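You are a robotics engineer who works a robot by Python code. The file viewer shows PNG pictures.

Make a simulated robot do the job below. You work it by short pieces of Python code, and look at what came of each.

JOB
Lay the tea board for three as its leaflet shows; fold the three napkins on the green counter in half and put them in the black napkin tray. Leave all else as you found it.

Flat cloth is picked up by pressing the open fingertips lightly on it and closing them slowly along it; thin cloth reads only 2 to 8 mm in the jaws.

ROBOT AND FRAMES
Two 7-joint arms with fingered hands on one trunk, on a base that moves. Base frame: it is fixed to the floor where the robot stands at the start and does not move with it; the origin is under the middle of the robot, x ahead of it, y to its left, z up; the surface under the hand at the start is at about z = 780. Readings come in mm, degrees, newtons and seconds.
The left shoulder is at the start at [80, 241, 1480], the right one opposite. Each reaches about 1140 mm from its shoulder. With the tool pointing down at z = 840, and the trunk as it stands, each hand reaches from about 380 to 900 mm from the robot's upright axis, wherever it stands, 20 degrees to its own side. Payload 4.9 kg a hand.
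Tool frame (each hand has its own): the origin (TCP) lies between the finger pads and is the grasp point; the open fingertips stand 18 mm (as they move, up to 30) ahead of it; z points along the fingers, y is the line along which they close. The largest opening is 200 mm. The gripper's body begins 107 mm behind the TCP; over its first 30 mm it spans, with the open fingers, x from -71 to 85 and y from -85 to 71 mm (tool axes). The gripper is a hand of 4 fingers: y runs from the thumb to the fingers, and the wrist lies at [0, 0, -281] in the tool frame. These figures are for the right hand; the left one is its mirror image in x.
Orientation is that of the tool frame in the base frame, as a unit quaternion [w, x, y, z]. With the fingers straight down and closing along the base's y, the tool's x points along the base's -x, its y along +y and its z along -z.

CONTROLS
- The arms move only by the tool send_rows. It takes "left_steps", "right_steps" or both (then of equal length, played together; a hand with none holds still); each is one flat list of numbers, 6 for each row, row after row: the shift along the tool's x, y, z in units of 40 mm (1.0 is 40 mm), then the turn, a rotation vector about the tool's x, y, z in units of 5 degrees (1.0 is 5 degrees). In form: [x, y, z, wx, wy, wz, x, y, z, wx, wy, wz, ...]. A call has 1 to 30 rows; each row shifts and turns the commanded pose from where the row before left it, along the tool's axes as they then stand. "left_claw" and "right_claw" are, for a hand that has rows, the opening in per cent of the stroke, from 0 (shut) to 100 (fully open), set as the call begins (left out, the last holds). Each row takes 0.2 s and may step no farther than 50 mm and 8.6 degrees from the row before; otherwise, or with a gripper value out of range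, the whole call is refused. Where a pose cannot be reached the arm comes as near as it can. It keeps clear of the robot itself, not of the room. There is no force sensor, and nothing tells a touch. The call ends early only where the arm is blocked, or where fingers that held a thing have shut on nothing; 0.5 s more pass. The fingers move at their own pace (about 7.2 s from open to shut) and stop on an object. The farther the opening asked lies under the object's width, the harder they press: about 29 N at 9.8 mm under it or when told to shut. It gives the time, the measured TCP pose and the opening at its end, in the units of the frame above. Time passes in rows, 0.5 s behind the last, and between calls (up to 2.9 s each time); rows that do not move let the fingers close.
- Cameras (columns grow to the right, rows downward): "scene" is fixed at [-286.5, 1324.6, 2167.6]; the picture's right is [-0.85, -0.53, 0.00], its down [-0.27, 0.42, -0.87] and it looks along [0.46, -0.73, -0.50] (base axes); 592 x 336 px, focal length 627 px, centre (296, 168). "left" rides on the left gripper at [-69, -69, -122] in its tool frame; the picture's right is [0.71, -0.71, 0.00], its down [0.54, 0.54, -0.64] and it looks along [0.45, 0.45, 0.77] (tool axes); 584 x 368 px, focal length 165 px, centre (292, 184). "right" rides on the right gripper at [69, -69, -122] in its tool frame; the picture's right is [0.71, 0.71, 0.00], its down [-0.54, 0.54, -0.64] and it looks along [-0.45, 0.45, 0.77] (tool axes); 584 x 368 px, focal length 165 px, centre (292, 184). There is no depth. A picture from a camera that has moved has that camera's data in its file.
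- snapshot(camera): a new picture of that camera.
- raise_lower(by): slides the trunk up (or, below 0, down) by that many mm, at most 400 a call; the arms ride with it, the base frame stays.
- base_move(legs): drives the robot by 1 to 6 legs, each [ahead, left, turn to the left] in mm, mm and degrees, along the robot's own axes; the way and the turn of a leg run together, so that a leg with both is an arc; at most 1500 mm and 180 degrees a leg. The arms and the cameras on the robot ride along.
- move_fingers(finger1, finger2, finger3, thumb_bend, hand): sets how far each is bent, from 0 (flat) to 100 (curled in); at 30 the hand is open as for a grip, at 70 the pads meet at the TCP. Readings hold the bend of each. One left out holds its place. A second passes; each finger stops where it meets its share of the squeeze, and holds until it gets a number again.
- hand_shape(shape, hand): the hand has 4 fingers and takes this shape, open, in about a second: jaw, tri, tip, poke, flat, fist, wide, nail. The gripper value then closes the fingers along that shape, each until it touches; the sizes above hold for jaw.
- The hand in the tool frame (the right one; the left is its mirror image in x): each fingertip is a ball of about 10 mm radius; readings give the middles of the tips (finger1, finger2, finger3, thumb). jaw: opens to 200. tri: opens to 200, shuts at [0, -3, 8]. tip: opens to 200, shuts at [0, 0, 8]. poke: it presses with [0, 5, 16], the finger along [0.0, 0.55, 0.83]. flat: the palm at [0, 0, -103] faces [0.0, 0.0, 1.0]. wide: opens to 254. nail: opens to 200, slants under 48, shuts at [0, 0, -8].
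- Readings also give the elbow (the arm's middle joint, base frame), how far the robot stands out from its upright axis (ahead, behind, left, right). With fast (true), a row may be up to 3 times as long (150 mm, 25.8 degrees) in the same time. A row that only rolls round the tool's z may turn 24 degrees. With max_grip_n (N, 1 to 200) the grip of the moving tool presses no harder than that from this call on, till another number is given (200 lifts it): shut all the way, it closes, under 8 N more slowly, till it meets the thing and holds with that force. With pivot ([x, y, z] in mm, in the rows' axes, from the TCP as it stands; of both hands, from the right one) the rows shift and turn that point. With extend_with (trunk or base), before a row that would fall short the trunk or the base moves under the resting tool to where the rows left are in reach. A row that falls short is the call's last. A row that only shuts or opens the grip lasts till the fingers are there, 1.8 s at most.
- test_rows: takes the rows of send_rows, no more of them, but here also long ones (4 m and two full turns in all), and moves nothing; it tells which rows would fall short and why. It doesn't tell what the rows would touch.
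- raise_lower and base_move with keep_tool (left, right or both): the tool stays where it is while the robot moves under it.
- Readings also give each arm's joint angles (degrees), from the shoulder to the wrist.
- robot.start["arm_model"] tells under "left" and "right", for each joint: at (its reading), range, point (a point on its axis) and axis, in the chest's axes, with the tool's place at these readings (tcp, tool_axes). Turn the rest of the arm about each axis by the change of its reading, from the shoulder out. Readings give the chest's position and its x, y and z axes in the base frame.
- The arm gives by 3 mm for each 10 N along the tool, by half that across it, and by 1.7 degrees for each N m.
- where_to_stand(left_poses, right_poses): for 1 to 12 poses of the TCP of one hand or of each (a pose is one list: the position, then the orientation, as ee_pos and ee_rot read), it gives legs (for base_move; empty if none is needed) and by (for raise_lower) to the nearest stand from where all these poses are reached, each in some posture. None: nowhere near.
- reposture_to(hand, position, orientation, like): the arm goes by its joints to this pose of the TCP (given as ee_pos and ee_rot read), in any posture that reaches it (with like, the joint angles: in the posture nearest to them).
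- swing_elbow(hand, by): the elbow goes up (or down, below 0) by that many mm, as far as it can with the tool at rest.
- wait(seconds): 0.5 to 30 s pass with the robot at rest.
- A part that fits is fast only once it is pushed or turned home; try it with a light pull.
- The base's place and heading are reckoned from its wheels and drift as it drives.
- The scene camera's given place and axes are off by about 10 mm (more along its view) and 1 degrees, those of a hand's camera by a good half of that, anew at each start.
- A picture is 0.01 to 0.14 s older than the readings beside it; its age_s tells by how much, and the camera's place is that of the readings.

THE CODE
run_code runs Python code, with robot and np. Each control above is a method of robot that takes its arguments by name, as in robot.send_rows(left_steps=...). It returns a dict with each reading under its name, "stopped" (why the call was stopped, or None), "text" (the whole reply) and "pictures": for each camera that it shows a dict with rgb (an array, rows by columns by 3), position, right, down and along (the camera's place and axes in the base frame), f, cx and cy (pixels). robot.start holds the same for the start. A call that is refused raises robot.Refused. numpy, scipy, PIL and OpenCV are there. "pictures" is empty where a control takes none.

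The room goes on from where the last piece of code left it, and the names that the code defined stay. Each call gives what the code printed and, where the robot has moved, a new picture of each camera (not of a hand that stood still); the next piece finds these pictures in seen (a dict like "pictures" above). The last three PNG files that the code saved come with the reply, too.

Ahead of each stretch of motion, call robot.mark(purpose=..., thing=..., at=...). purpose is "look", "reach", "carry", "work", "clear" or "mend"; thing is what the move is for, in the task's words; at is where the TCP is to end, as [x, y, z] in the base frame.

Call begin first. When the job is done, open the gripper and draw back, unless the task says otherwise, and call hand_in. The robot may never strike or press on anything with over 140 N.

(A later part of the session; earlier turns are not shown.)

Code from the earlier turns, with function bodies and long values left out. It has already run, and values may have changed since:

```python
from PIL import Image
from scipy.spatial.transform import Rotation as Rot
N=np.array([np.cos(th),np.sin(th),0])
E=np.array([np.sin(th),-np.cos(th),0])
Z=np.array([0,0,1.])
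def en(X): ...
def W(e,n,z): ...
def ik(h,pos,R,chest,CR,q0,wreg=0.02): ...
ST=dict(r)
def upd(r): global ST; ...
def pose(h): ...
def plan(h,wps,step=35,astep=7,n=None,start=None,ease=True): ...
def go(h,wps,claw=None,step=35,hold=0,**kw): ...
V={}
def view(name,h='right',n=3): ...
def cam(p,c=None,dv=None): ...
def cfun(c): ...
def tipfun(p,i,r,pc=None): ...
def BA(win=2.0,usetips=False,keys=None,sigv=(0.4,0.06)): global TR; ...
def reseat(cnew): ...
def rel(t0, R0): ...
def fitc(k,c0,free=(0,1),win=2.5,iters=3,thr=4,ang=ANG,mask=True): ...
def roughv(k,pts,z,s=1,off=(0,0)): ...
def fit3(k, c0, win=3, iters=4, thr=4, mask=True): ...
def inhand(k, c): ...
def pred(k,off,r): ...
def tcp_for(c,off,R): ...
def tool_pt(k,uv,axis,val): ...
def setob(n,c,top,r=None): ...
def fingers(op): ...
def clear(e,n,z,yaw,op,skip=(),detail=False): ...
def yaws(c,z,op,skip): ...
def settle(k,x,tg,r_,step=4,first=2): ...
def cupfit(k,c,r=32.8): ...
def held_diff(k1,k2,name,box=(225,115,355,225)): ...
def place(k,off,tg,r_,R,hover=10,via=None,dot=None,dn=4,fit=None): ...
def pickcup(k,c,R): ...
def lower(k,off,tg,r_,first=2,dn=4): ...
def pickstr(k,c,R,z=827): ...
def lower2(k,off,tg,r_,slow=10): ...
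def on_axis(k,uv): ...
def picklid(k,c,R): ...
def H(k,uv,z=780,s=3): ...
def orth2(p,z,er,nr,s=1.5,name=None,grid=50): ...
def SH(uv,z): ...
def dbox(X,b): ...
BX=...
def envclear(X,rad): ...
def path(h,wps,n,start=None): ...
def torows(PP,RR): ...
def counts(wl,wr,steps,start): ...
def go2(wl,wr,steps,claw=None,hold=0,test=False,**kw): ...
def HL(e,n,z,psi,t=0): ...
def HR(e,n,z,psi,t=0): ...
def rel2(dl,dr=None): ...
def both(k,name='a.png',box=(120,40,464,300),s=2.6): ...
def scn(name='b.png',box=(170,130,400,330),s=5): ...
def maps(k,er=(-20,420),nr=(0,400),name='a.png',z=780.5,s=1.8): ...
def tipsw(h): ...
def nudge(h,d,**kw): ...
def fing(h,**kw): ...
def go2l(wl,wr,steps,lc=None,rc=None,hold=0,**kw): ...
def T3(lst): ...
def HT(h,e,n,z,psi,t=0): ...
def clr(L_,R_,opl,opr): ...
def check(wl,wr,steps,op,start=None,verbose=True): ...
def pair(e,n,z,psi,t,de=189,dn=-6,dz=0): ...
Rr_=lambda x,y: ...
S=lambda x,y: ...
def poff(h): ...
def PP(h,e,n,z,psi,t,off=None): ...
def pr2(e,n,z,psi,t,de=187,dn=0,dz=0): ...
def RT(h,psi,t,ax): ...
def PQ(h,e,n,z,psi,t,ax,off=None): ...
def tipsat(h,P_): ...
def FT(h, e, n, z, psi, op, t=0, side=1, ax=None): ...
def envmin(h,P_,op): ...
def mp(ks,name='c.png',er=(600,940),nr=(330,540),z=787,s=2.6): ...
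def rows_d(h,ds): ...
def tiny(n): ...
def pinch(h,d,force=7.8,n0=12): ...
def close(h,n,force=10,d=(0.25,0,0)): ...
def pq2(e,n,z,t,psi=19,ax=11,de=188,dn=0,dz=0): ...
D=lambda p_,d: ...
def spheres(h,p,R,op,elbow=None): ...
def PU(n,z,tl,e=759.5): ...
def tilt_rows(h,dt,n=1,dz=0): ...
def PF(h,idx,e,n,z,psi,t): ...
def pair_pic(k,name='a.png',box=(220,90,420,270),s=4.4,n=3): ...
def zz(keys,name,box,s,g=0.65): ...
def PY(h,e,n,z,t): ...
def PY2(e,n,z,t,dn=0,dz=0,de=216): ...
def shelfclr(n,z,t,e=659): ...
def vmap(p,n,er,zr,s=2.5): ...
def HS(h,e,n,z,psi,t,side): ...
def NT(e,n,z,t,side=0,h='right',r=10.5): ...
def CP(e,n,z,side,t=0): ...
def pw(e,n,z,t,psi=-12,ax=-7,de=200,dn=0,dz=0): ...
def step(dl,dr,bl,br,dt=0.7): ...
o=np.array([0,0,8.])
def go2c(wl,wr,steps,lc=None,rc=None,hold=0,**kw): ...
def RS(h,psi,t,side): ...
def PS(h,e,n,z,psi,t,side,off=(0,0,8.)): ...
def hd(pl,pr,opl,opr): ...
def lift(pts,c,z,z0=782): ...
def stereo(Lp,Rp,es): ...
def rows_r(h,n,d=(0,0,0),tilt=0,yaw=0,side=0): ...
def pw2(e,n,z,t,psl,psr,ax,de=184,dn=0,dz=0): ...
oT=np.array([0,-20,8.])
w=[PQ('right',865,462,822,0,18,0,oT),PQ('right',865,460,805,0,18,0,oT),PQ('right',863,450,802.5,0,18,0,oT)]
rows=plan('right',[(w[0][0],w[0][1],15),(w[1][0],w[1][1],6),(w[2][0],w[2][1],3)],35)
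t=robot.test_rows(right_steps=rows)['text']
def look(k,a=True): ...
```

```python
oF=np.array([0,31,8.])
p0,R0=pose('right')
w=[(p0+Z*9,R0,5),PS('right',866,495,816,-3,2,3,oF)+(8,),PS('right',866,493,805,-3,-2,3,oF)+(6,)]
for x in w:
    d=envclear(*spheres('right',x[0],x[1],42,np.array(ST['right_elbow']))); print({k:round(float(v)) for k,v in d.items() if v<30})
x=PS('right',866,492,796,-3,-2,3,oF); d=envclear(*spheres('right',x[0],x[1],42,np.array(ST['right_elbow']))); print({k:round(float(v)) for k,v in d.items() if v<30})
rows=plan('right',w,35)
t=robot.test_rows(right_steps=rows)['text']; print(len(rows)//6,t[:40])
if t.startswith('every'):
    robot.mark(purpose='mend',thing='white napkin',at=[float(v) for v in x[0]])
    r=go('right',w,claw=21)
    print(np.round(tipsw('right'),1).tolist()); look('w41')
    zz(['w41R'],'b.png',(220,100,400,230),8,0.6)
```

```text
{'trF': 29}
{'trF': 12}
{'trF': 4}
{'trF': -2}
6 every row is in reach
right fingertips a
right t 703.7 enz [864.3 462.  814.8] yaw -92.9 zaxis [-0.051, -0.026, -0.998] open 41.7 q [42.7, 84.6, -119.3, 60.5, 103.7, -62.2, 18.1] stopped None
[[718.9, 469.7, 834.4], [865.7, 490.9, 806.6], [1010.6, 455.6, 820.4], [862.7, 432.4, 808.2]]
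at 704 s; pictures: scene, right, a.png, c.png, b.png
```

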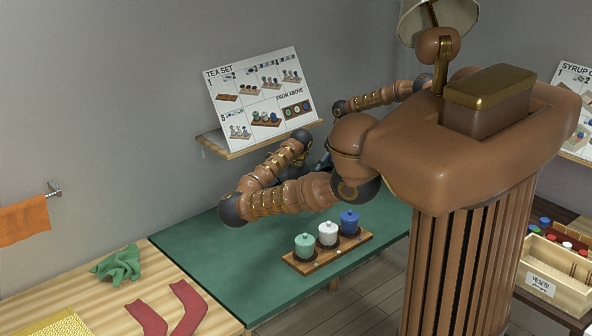

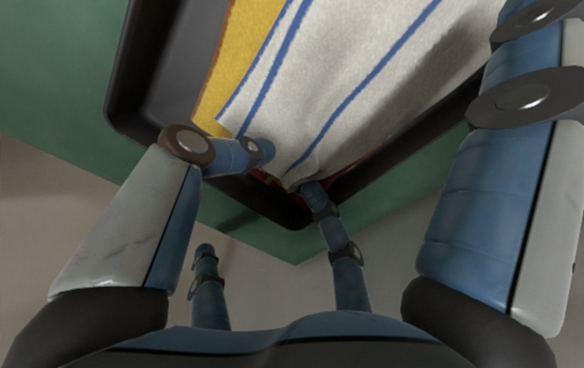

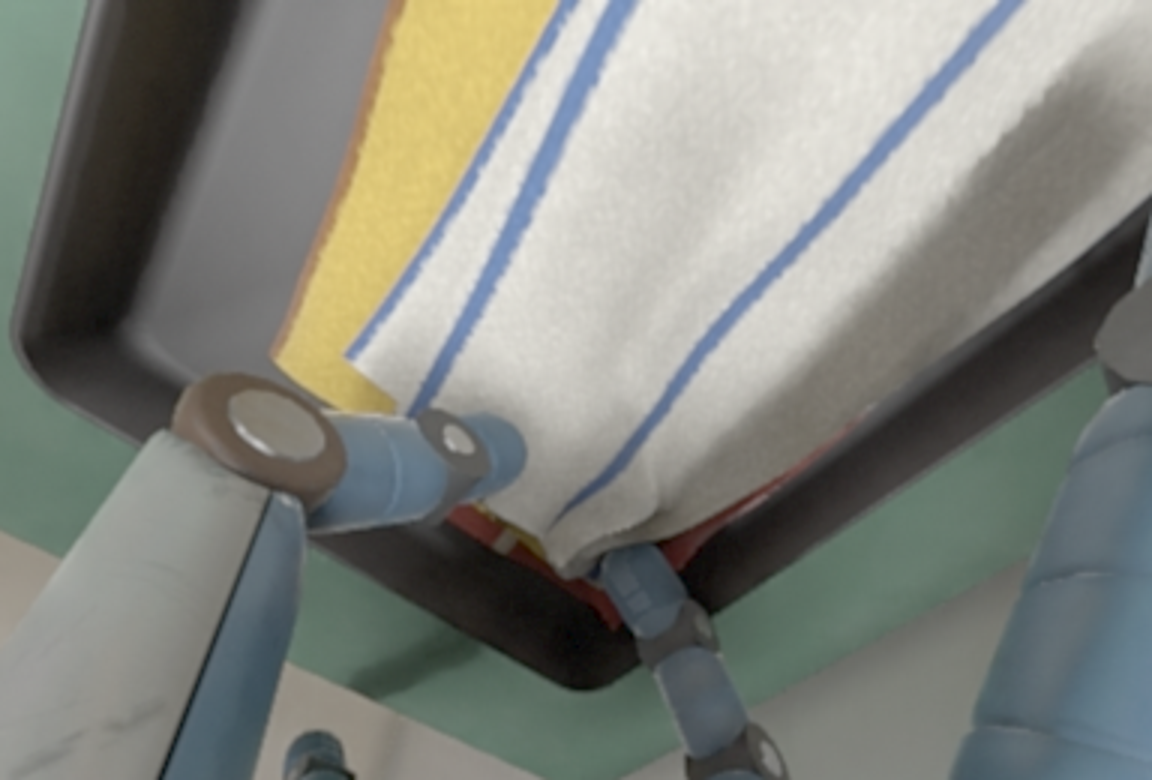

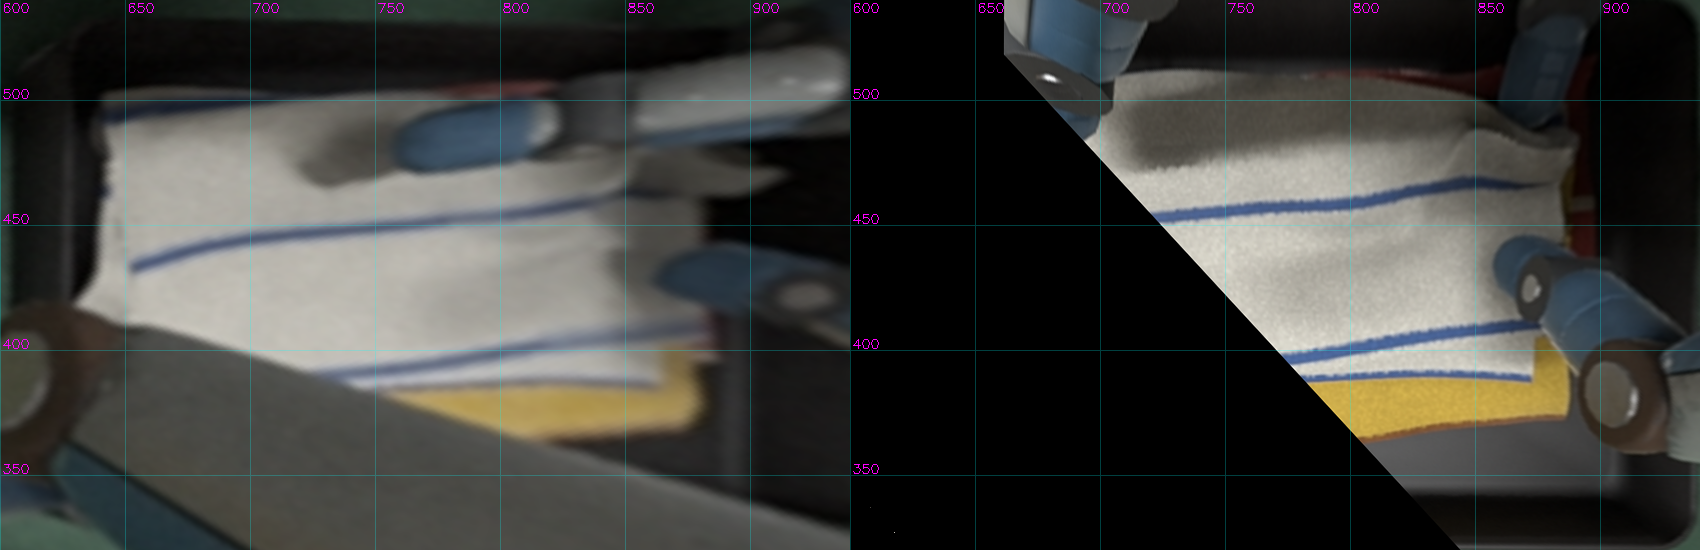

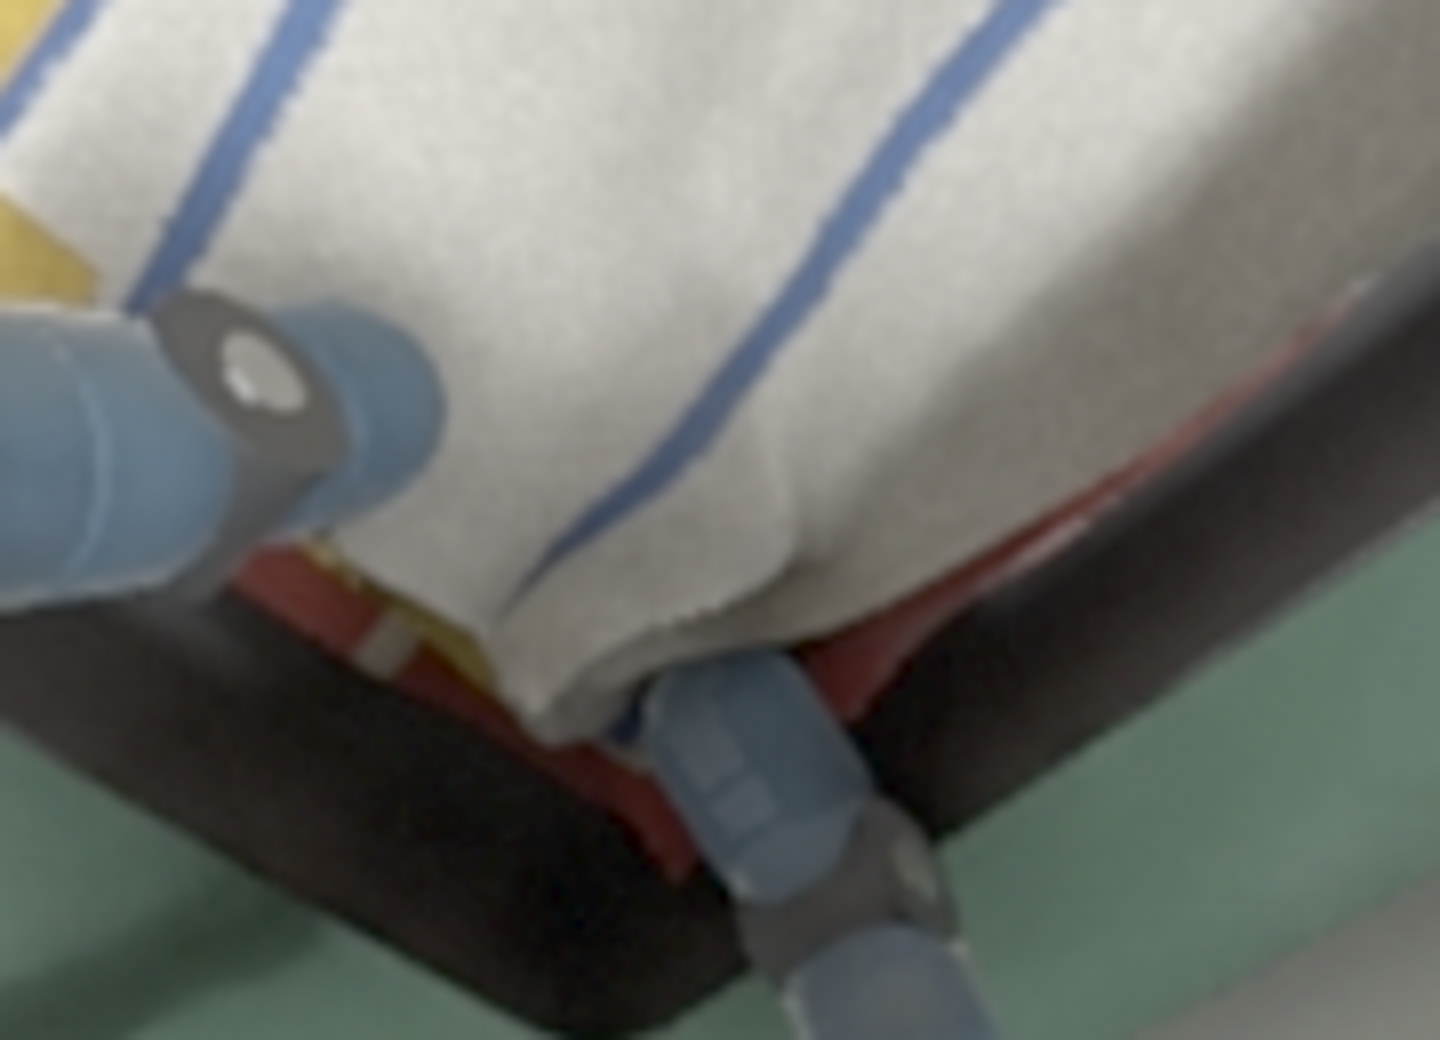

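```python
r=upd(robot.send_rows(right_steps=rows_d('right',[(0,-1,-5),(0,-0.5,-4),(0,0,-2)]),max_grip_n=20))
print(np.round(tipsw('right')[[1,3]],1).tolist(),ST['right_bend'],ST['right_fingertips'])
for b in(58,54):
    fing('right',thumb_bend=b); print(np.round(tipsw('right')[[1,3]],1).tolist())
look('w42')
```

```text
[[865.5, 485.9, 797.8], [863.2, 429.8, 799.1]] [0.0, 64.0, 0.0, 62.0] [[146.4, 0.0, -12.4], [0.2, 26.8, 7.2], [-145.9, 0.7, -12.9], [-0.2, -29.4, 7.4]]
right [[0.2, 26.8, 7.2], [0.2, -40.7, 8.2]] [0.0, 63.0, 0.0, 57.0] z 805.7 None
[[865.8, 485.9, 797.8], [862.5, 418.4, 798.6]]
right [[0.2, 26.8, 7.2], [0.7, -49.6, 8.5]] [0.0, 63.0, 0.0, 54.0] z 805.7 None
[[865.8, 485.9, 797.8], [861.6, 409.6, 798.6]]
at 707 s; pictures: scene, right, a.png, c.png
```

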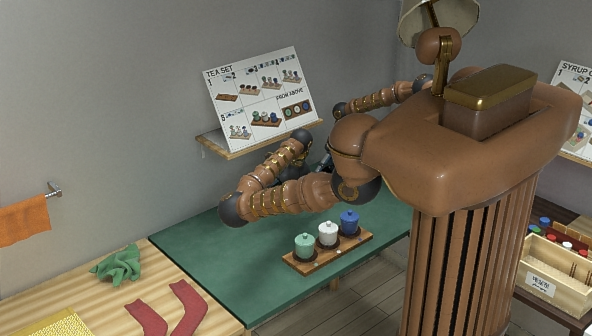

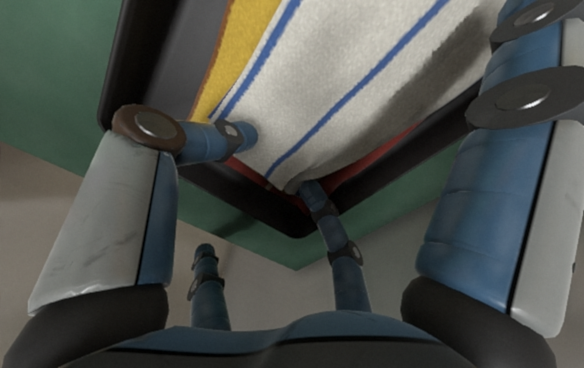

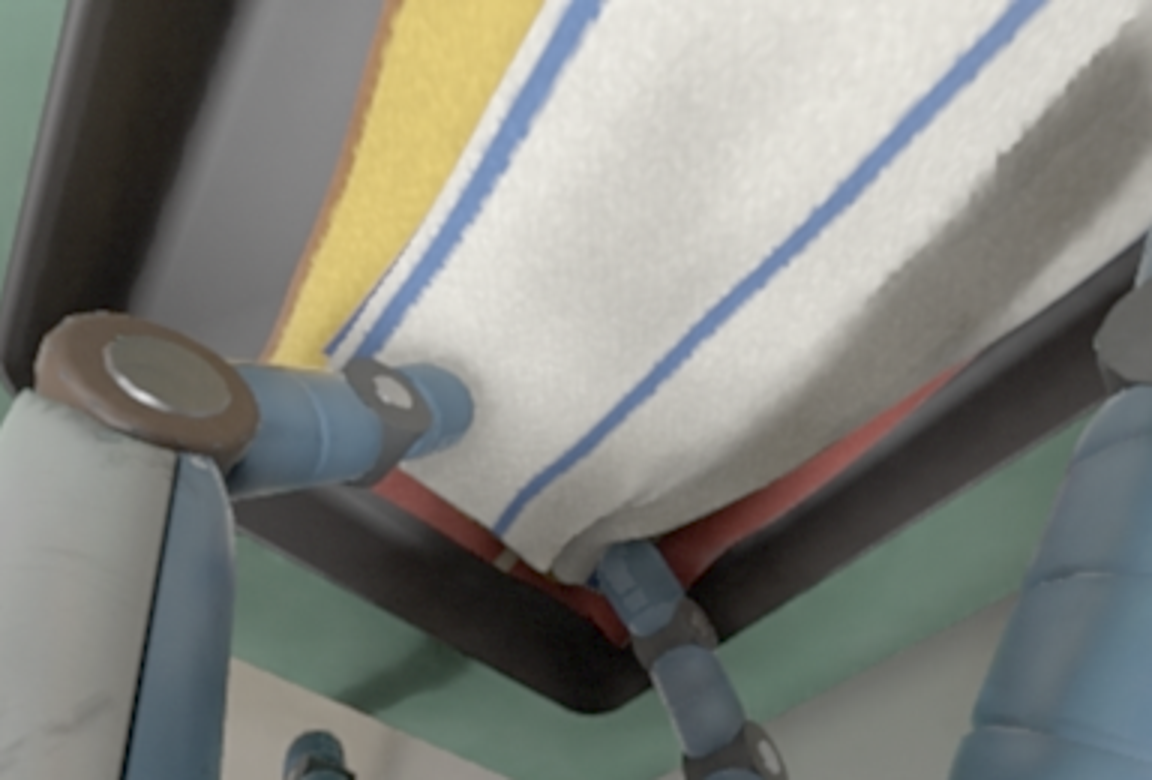

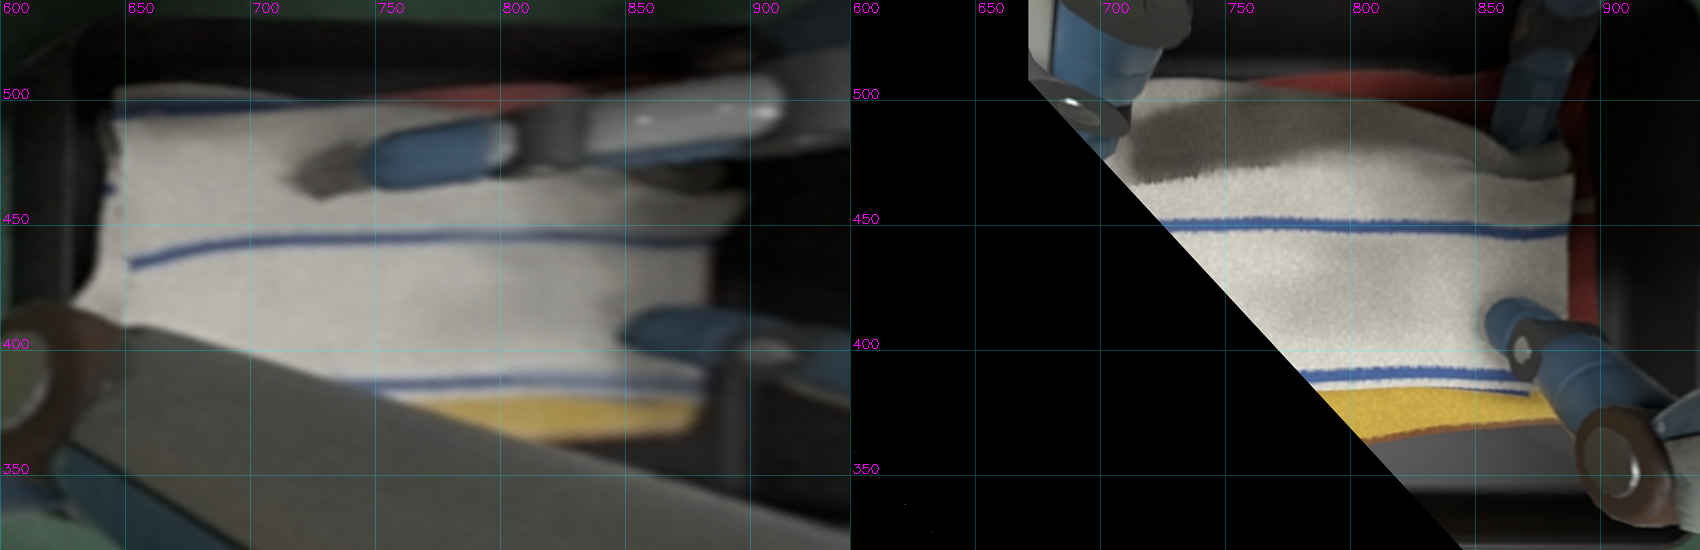

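```python
fing('right',thumb_bend=51); print(np.round(tipsw('right')[[1,3]],1).tolist())
robot.mark(purpose='clear',thing='white napkin',at=[float(v) for v in W(850,455,850)])
r=upd(robot.send_rows(right_steps=rows_d('right',[(0,1,6),(0,2,10),(-3,0,14),(-10,-3,14)])))
look('w43')
```

```text
right [[0.2, 26.8, 7.2], [0.0, -56.9, 7.6]] [0.0, 63.0, 0.0, 51.0] z 805.7 None
[[865.8, 485.9, 797.8], [861.9, 402.3, 799.6]]
at 709 s; pictures: scene, right, a.png, c.png
```

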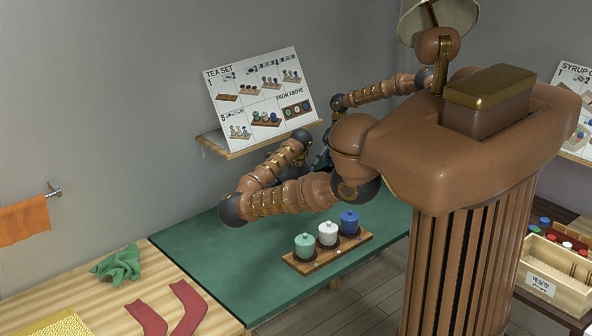

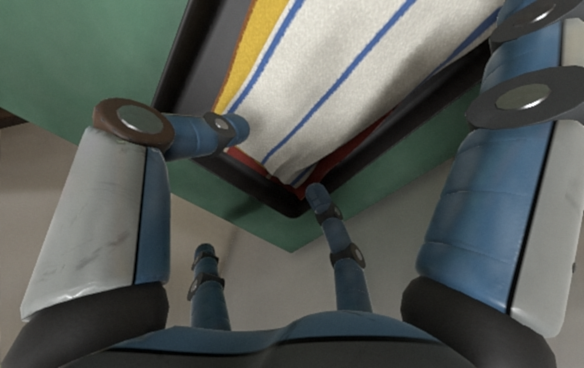

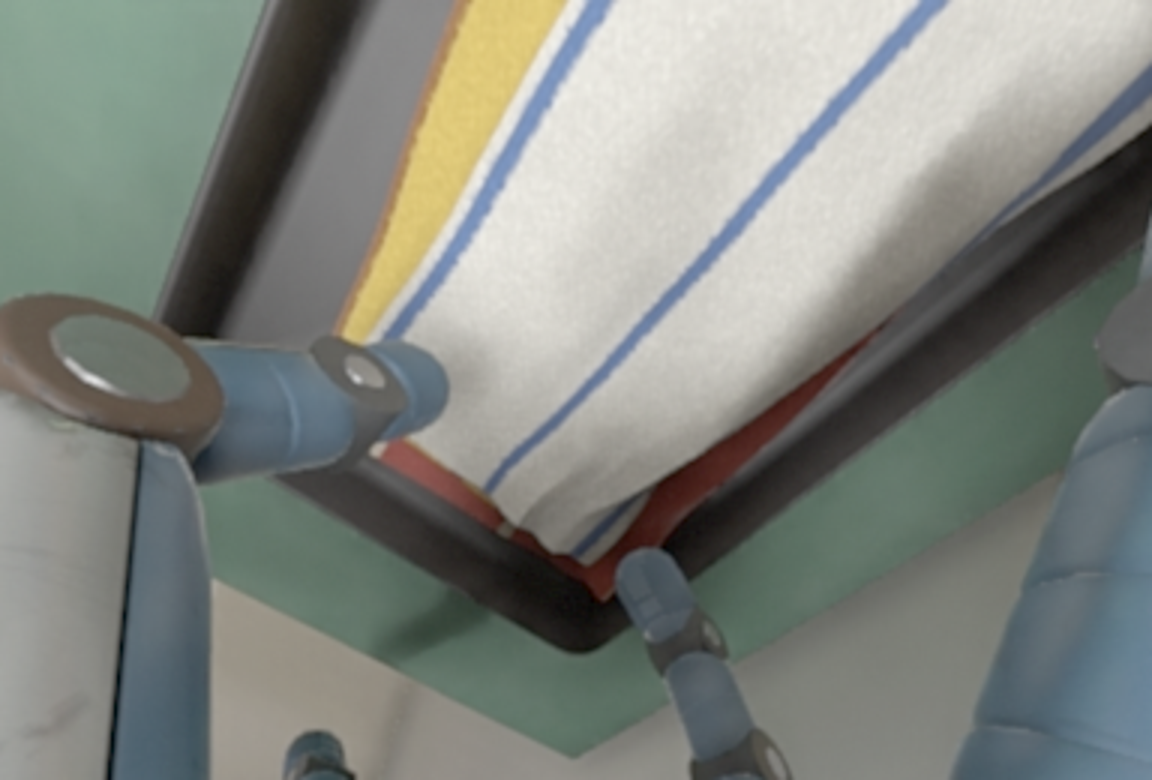

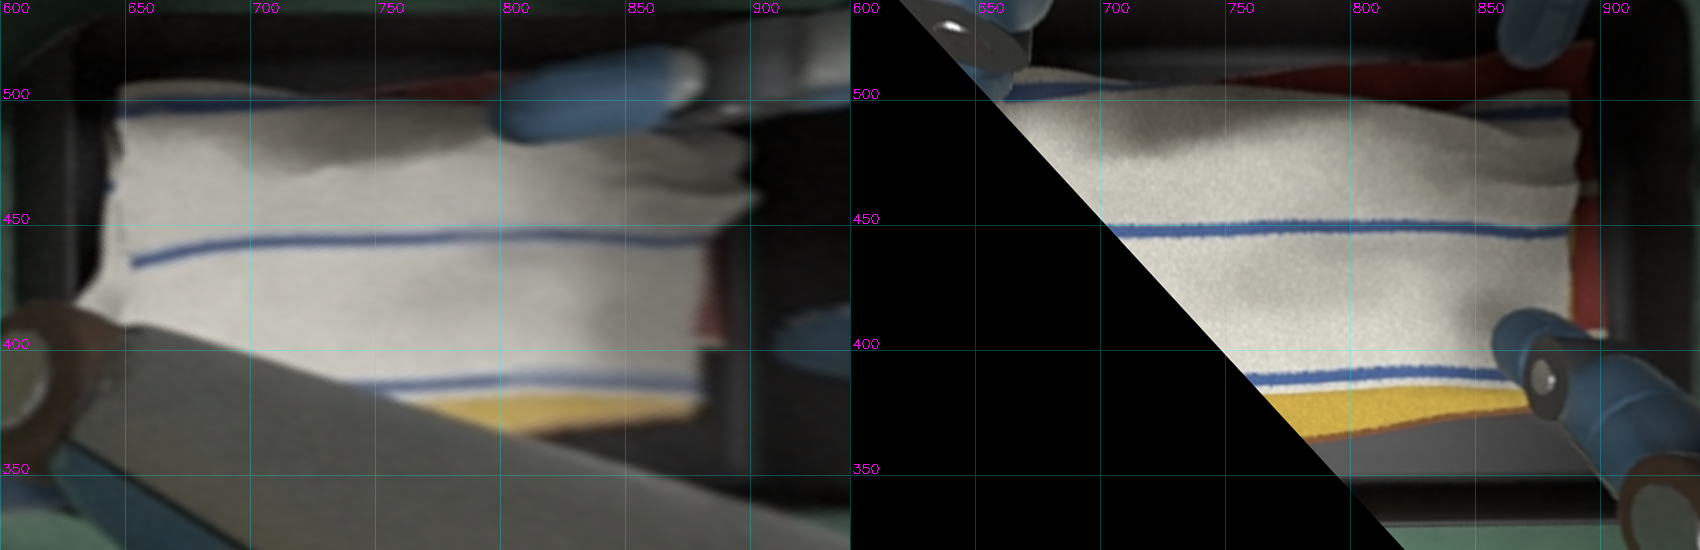

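```python
def sphC(p,R,op):
    # right hand with finger3 curled: drop the flat finger3 spheres, add a curled finger
    X,rad=spheres('right',p,R,op,None); k=len(fingers(0))
    X=np.r_[X[:2*k+25],X[2*k+50:]]; rad=np.r_[rad[:2*k+25],rad[2*k+50:]]
    F=fingers(0); A=np.c_[-F[:,0]+np.linspace(22,0,k),np.zeros(k),F[:,1]-np.linspace(7,0,k)]
    return np.r_[X,en(p+A@R.T)],np.r_[rad,F[:,2]]
for psi,op,n in[(-18,32,450),(-6,60,450)]:
  for side in(28,33,38):
    x=PS('right',647,n,797,psi,0,side); X,rad=sphC(*x,op); d=envclear(X,rad)
    q,err,el=ik('right',x[0],x[1],np.array(ST['chest position']),np.array(ST['chest axes']).T,np.array(ST['right_joint angles']))
    d2=envclear(*spheres('right',x[0],x[1],op,el))
    print(psi,side,{k:round(float(v)) for k,v in d.items() if v<30},'arm shelf',round(d2['shelf']),round(d2['brR']),'low',round(float((X[:,2]-rad).min())),np.round(q),round(err,1),'wrist',np.round(en(x[0]+x[1]@[0,0,-281])))
print(BX)
```

```text
-18 28 {'shelf': 9, 'trF': 15, 'trL': 10} arm shelf 7 56 low 786 [  46.   77. -114.   76.  107.  -44.   38.] 0.0 wrist [ 776.  408. 1052.]
-18 33 {'trF': 15, 'trL': 10} arm shelf 31 62 low 786 [  48.   74. -111.   75.  110.  -44.   32.] 0.0 wrist [ 797.  401. 1039.]
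-18 38 {'trF': 15, 'trL': 10} arm shelf 56 69 low 786 [  51.   71. -109.   74.  112.  -44.   26.] 0.0 wrist [ 816.  395. 1025.]
-6 28 {'shelf': 13, 'trF': 2, 'trL': 11} arm shelf 11 48 low 786 [  43.   75. -110.   69.  111.  -52.   21.] 0.0 wrist [ 782.  436. 1052.]
-6 33 {'trN': 30, 'trF': 1, 'trL': 12} arm shelf 35 55 low 786 [  45.   73. -107.   67.  114.  -53.   16.] 0.0 wrist [ 804.  434. 1039.]
-6 38 {'trN': 28, 'trF': 0, 'trL': 13} arm shelf 60 60 low 786 [  47.   70. -105.   65.  117.  -55.   10.] 0.0 wrist [ 824.  431. 1025.]
{'shelf': (265, 745, 414, 640, 1090, 1400), 'brL': (285, 305, 520, 640, 1010, 1095), 'brR': (700, 725, 520, 640, 1010, 1095), 'board': (303, 644, 58, 186, 700, 798), 'trN': (611, 921, 336, 343, 700, 809), 'trF': (611, 921, 519, 527, 700, 809), 'trL': (611, 618, 336, 527, 700, 809), 'trR': (913, 921, 336, 527, 700, 809), 'wall': (-500, 1500, 622, 700, 700, 2000), 'sock': (-160, -10, 50, 335, 700, 792)}
at 709 s; pictures: none, as the robot has not moved
```

```python
wl=[PQ('left',370,315,925,-16,14,-7,o),PQ('left',230,280,950,-12,8,-5,o)]
wr=[PS('right',770,450,858,-10,0,17),PS('right',650,448,826,-18,0,33)]
steps=[28,24]
T=check(wl,wr,steps,(16,30))
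for p_,R_ in zip(*T['right']):
    X,rad=sphC(p_,R_,40); d=envclear(X,rad); print({k:round(float(v)) for k,v in d.items() if v<25},round(float((X[:,2]-rad).min())),end='; ')
t=go2(wl,wr,steps,test=True); print('\n',t[:30])
```

```text
rows [5, 7] {('right', 'trR'): (14.6, 6), ('right', 'shelf'): (18.6, 12), ('right', 'trL'): (19.1, 12)} hands [177, 185, 194, 202, 211, 221, 228, 236, 243, 251, 259, 265, 272] {'left': [54.0, 61.0, -86.0, 119.0, 59.0, -102.0, -133.0], 'right': [50.0, 77.0, -111.0, 78.0, 110.0, -44.0, 34.0]}
{} 827; {} 831; {} 835; {} 839; {} 843; {} 848; {} 843; {} 838; {} 834; {} 829; {'shelf': 24} 824; {'shelf': 21} 820; {'shelf': 21, 'trL': 18} 816; 
 every row is in reach
left fin
at 709 s; pictures: scene
```

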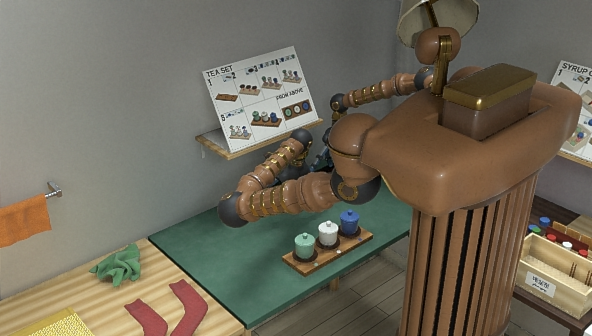

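```python
robot.mark(purpose='mend',thing='white napkin',at=[float(v) for v in wr[-1][0]])
r=upd(robot.move_fingers(hand='right',finger3=80,thumb_bend=64,finger2=64)); print(ST['right_bend'])
r=go2(wl[:1],wr[:1],[11]); print(ST['right_bend'],ST['right_fingertips'])
for i in range(4):
    if ST['right_bend'][2]>=62: break
    r=upd(robot.wait(seconds=0.7)); print(ST['right_bend'])
if ST['right_bend'][2]>=62:
    r=go2(wl[1:],wr[1:],[20]); print(ST['right_bend'],np.round(tipsw('right'),1).tolist())
    view('w44R',n=6)
    zz(['w44R'],'a.png',(0,0,584,368),2.6,0.6)
    Image.fromarray(orth2(cam(V['w44R']),790,(600,900),(330,540),5)).save('c.png')
    print(en(cam(V['w44R'])['position']))
```

```text
[0.0, 64.0, 26.0, 64.0]
left t 712.8 enz [370.2 312.8 932.7] yaw 74.4 zaxis [0.028, 0.246, -0.969] open 16.4 q [37.4, 60.1, -87.6, 113.8, 49.7, -97.2, -126.1] stopped None
right t 712.8 enz [772.1 450.2 866.1] yaw -99.7 zaxis [-0.29, 0.046, -0.956] open 134.6 q [48.6, 86.2, -113.7, 73.9, 109.4, -57.1, 27.5] stopped None
[0.0, 64.0, 72.0, 64.0] [[146.4, 0.0, -12.4], [0.2, 25.4, 8.1], [-3.7, -0.3, 5.2], [-0.1, -25.3, 8.4]]
left t 715.7 enz [229.9 278.8 957.7] yaw 78.1 zaxis [0.011, 0.136, -0.991] open 16.4 q [54.5, 64.8, -89.1, 120.0, 61.3, -98.5, -130.8] stopped None
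right t 715.7 enz [654.3 446.4 832.8] yaw -108.0 zaxis [-0.517, 0.171, -0.839] open 134.6 q [49.7, 78.1, -112.1, 79.5, 110.5, -42.8, 34.8] stopped None
[0.0, 64.0, 80.0, 64.0] [[544.0, 482.3, 923.0], [657.9, 472.0, 826.2], [651.7, 447.8, 846.4], [642.2, 423.8, 825.7]]
[642.7 385.6 961.8]
at 716 s; pictures: scene, right, left, a.png, c.png
```

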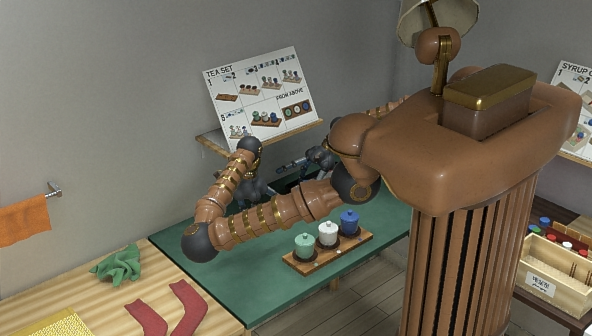

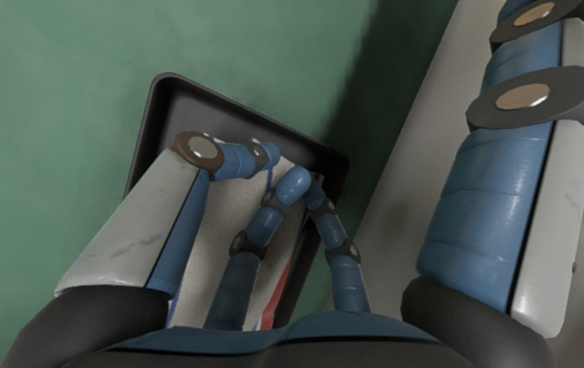

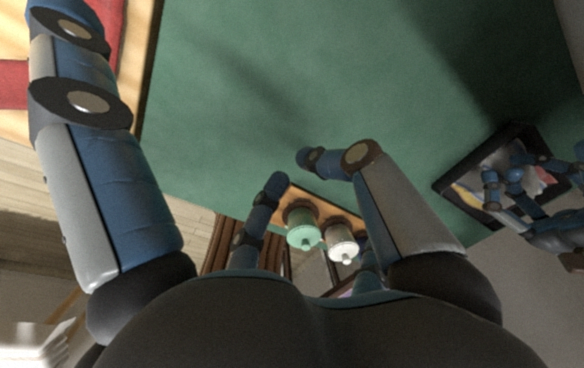

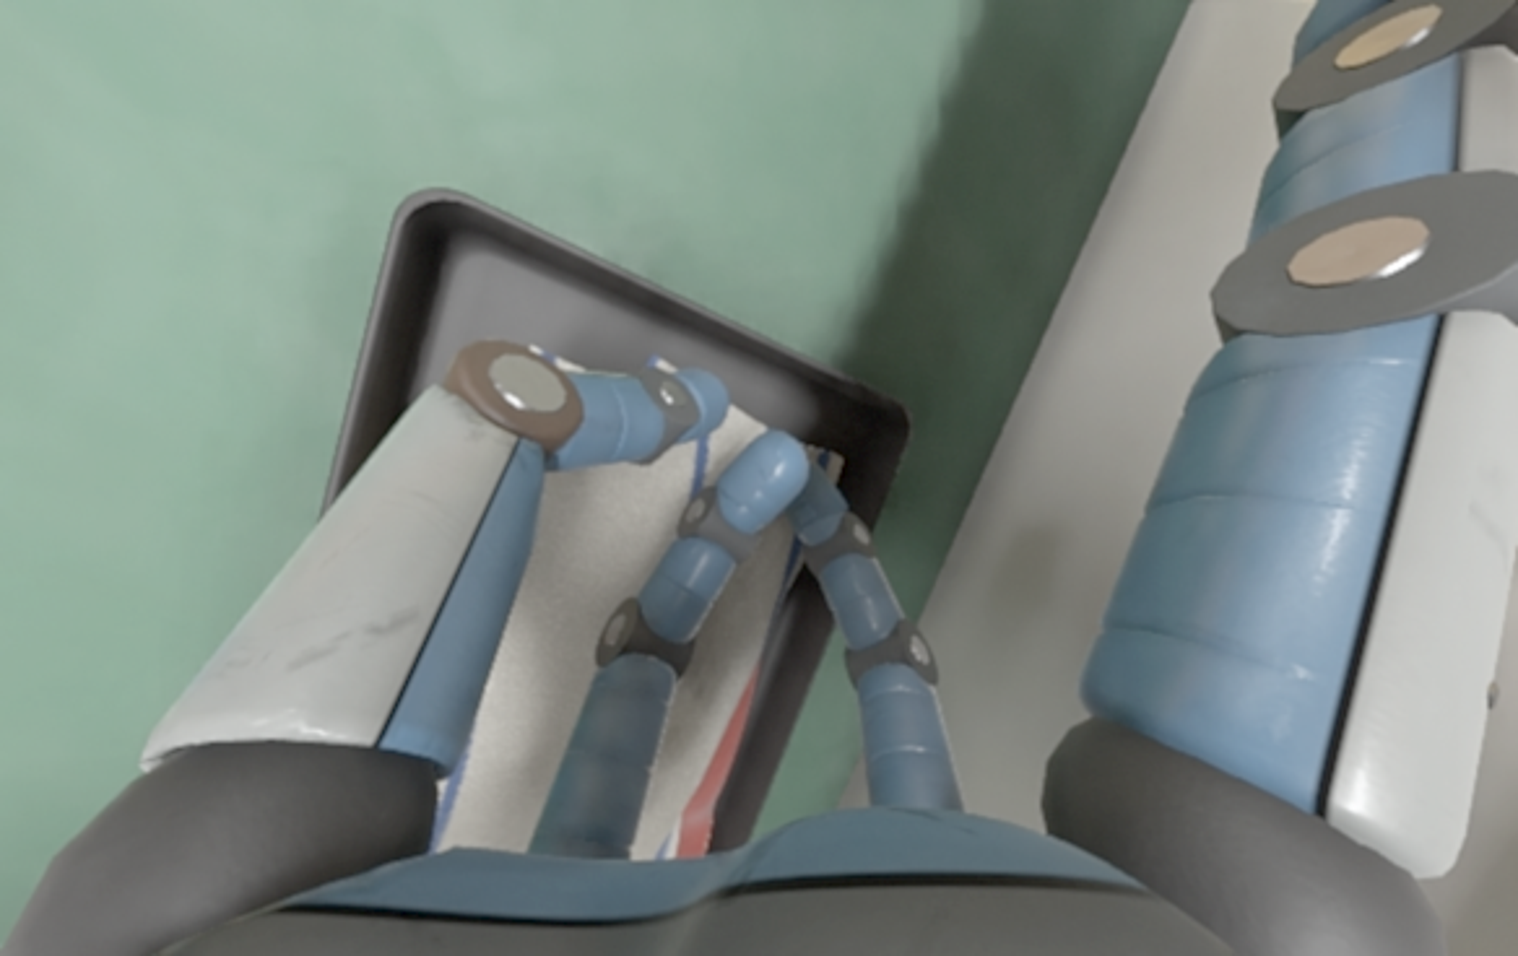

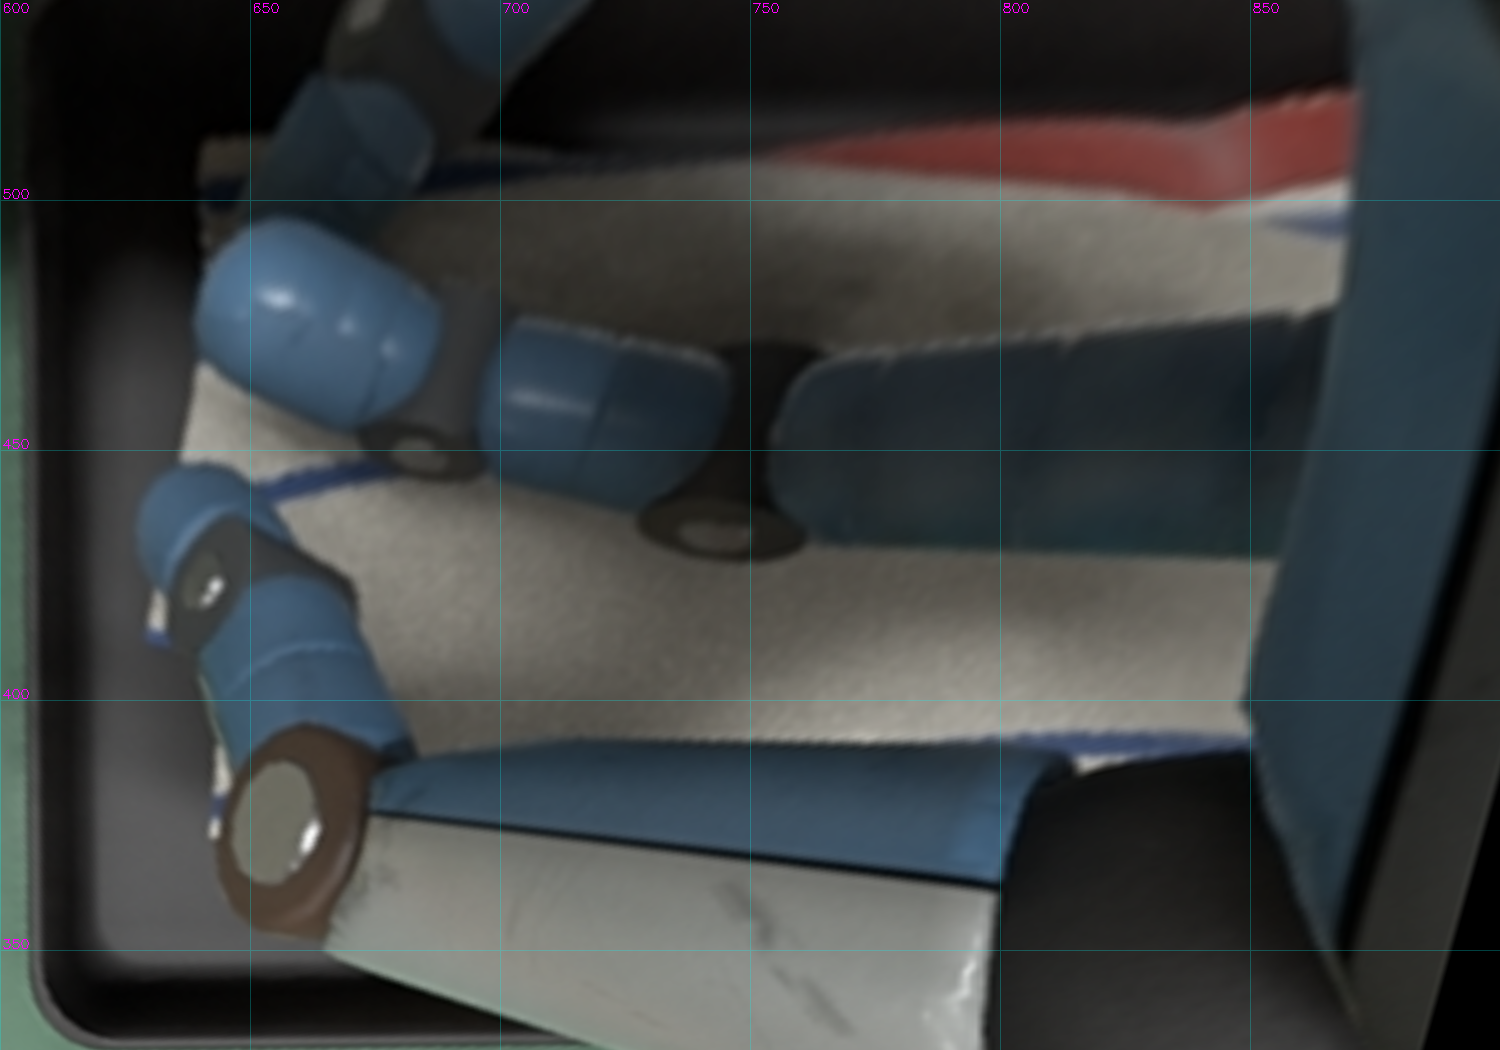

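```python
oN=np.array(ST['right_fingertips'][3])
def PT(e,n,z,psi,tl,side,off):
    R=RS('right',psi,0,side); u=np.cos(np.radians(psi))*E+np.sin(np.radians(psi))*N
    R=Rot.from_rotvec(u*np.radians(tl)).as_matrix()@R
    return (W(e,n,z)-R@np.array(off,float),R)
x1=PT(636,420,806,-18,3.5,33,oN); x2=PT(636,420,793.8,-18,3.5,33,oN)
print(np.round(tipsat('right',x2),1).tolist(),{k:round(float(v)) for k,v in envclear(*sphC(*x2,32)).items() if v<30})
robot.mark(purpose='mend',thing='white napkin',at=[float(v) for v in x2[0]])
r=go('right',[(x1[0],x1[1],8),(x2[0],x2[1],3.5)],max_grip_n=20)
print(np.round(tipsw('right'),1).tolist(),ST['right_fingertips'])
view('w45R',n=4); view('w45L','left',n=6)
zz(['w45R'],'a.png',(140,60,400,260),5,0.6)
mp(['w45L','w45R'],'c.png',er=(600,800),nr=(330,540),z=790,s=4)
```

```text
[[535.9, 472.8, 892.4], [651.5, 468.1, 797.3], [645.0, 442.8, 816.0], [636.0, 420.0, 793.8]] {'trN': 24, 'trF': 23, 'trL': 7}
right t 717.4 enz [647.6 441.9 804.6] yaw -105.7 zaxis [-0.503, 0.218, -0.836] open 134.6 q [49.9, 76.3, -114.2, 80.7, 105.5, -37.7, 36.2] stopped None
[[535.7, 472.4, 894.8], [651.2, 467.9, 799.5], [644.7, 442.5, 818.2], [635.9, 421.3, 796.5]] [[146.4, 0.0, -12.4], [0.2, 25.4, 8.1], [9.9, 0.5, -9.8], [0.4, -23.7, 8.2]]
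at 717 s; pictures: scene, right, a.png, c.png
```

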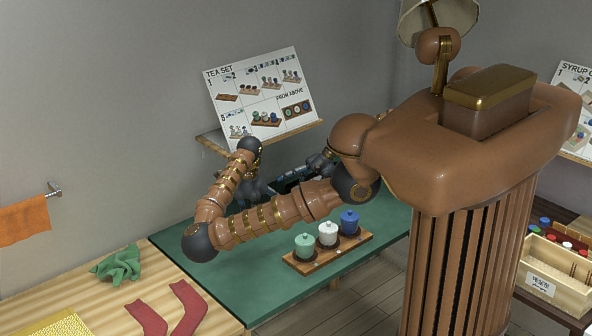

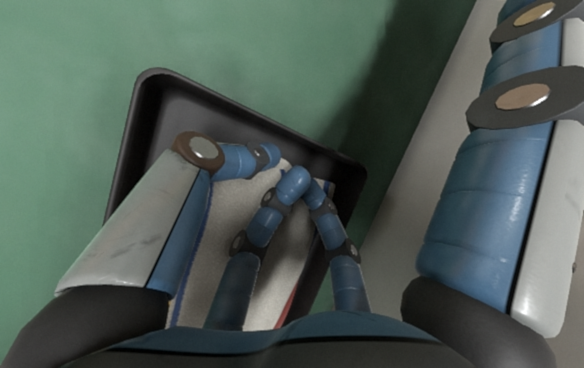

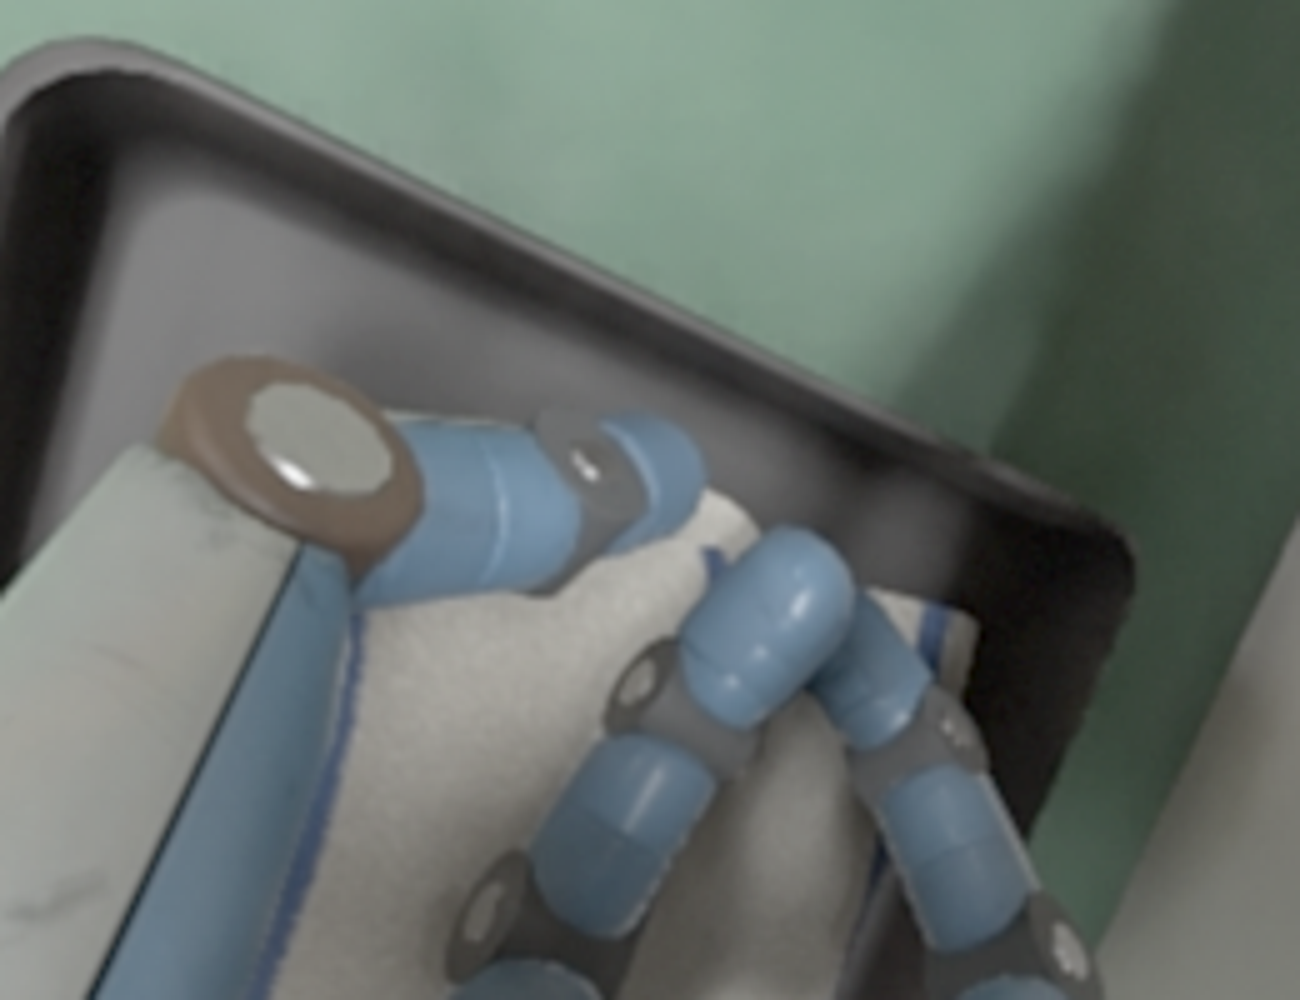

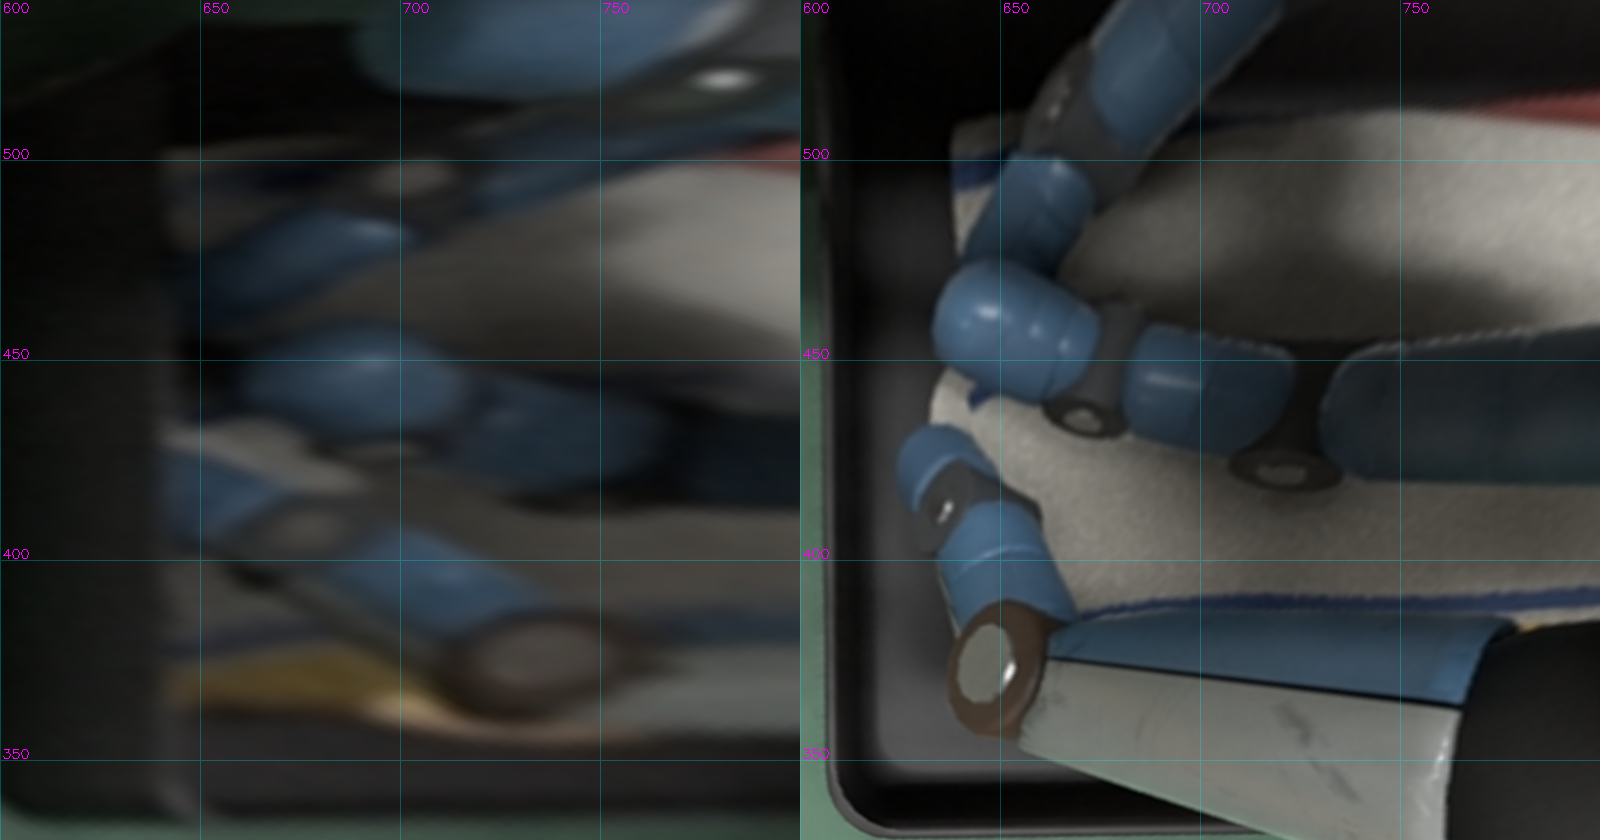

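```python
fing('right',thumb_bend=61,finger2=61); print(np.round(tipsw('right')[[1,3]],1).tolist())
r=upd(robot.send_rows(right_steps=rows_r('right',2,(0,0,0),yaw=5),pivot=[0,-12.,8.])); print(np.round(tipsw('right')[[1,3]],1).tolist())
def look2(k):
    view(k+'R',n=4); view(k+'L','left',n=6)
    zz([k+'R'],'a.png',(140,60,400,260),4,0.6)
    mp([k+'L',k+'R'],'c.png',er=(600,800),nr=(330,540),z=790,s=4)
look2('w46')
```

```text
right [[-0.2, 31.6, 8.0], [0.4, -26.9, 8.6]] [0.0, 61.0, 80.0, 63.0] z 805.4 None
[[653.7, 472.3, 800.4], [635.0, 417.0, 796.9]]
[[649.8, 474.4, 799.9], [635.9, 412.5, 797.0]]
at 720 s; pictures: scene, right, a.png, c.png
```

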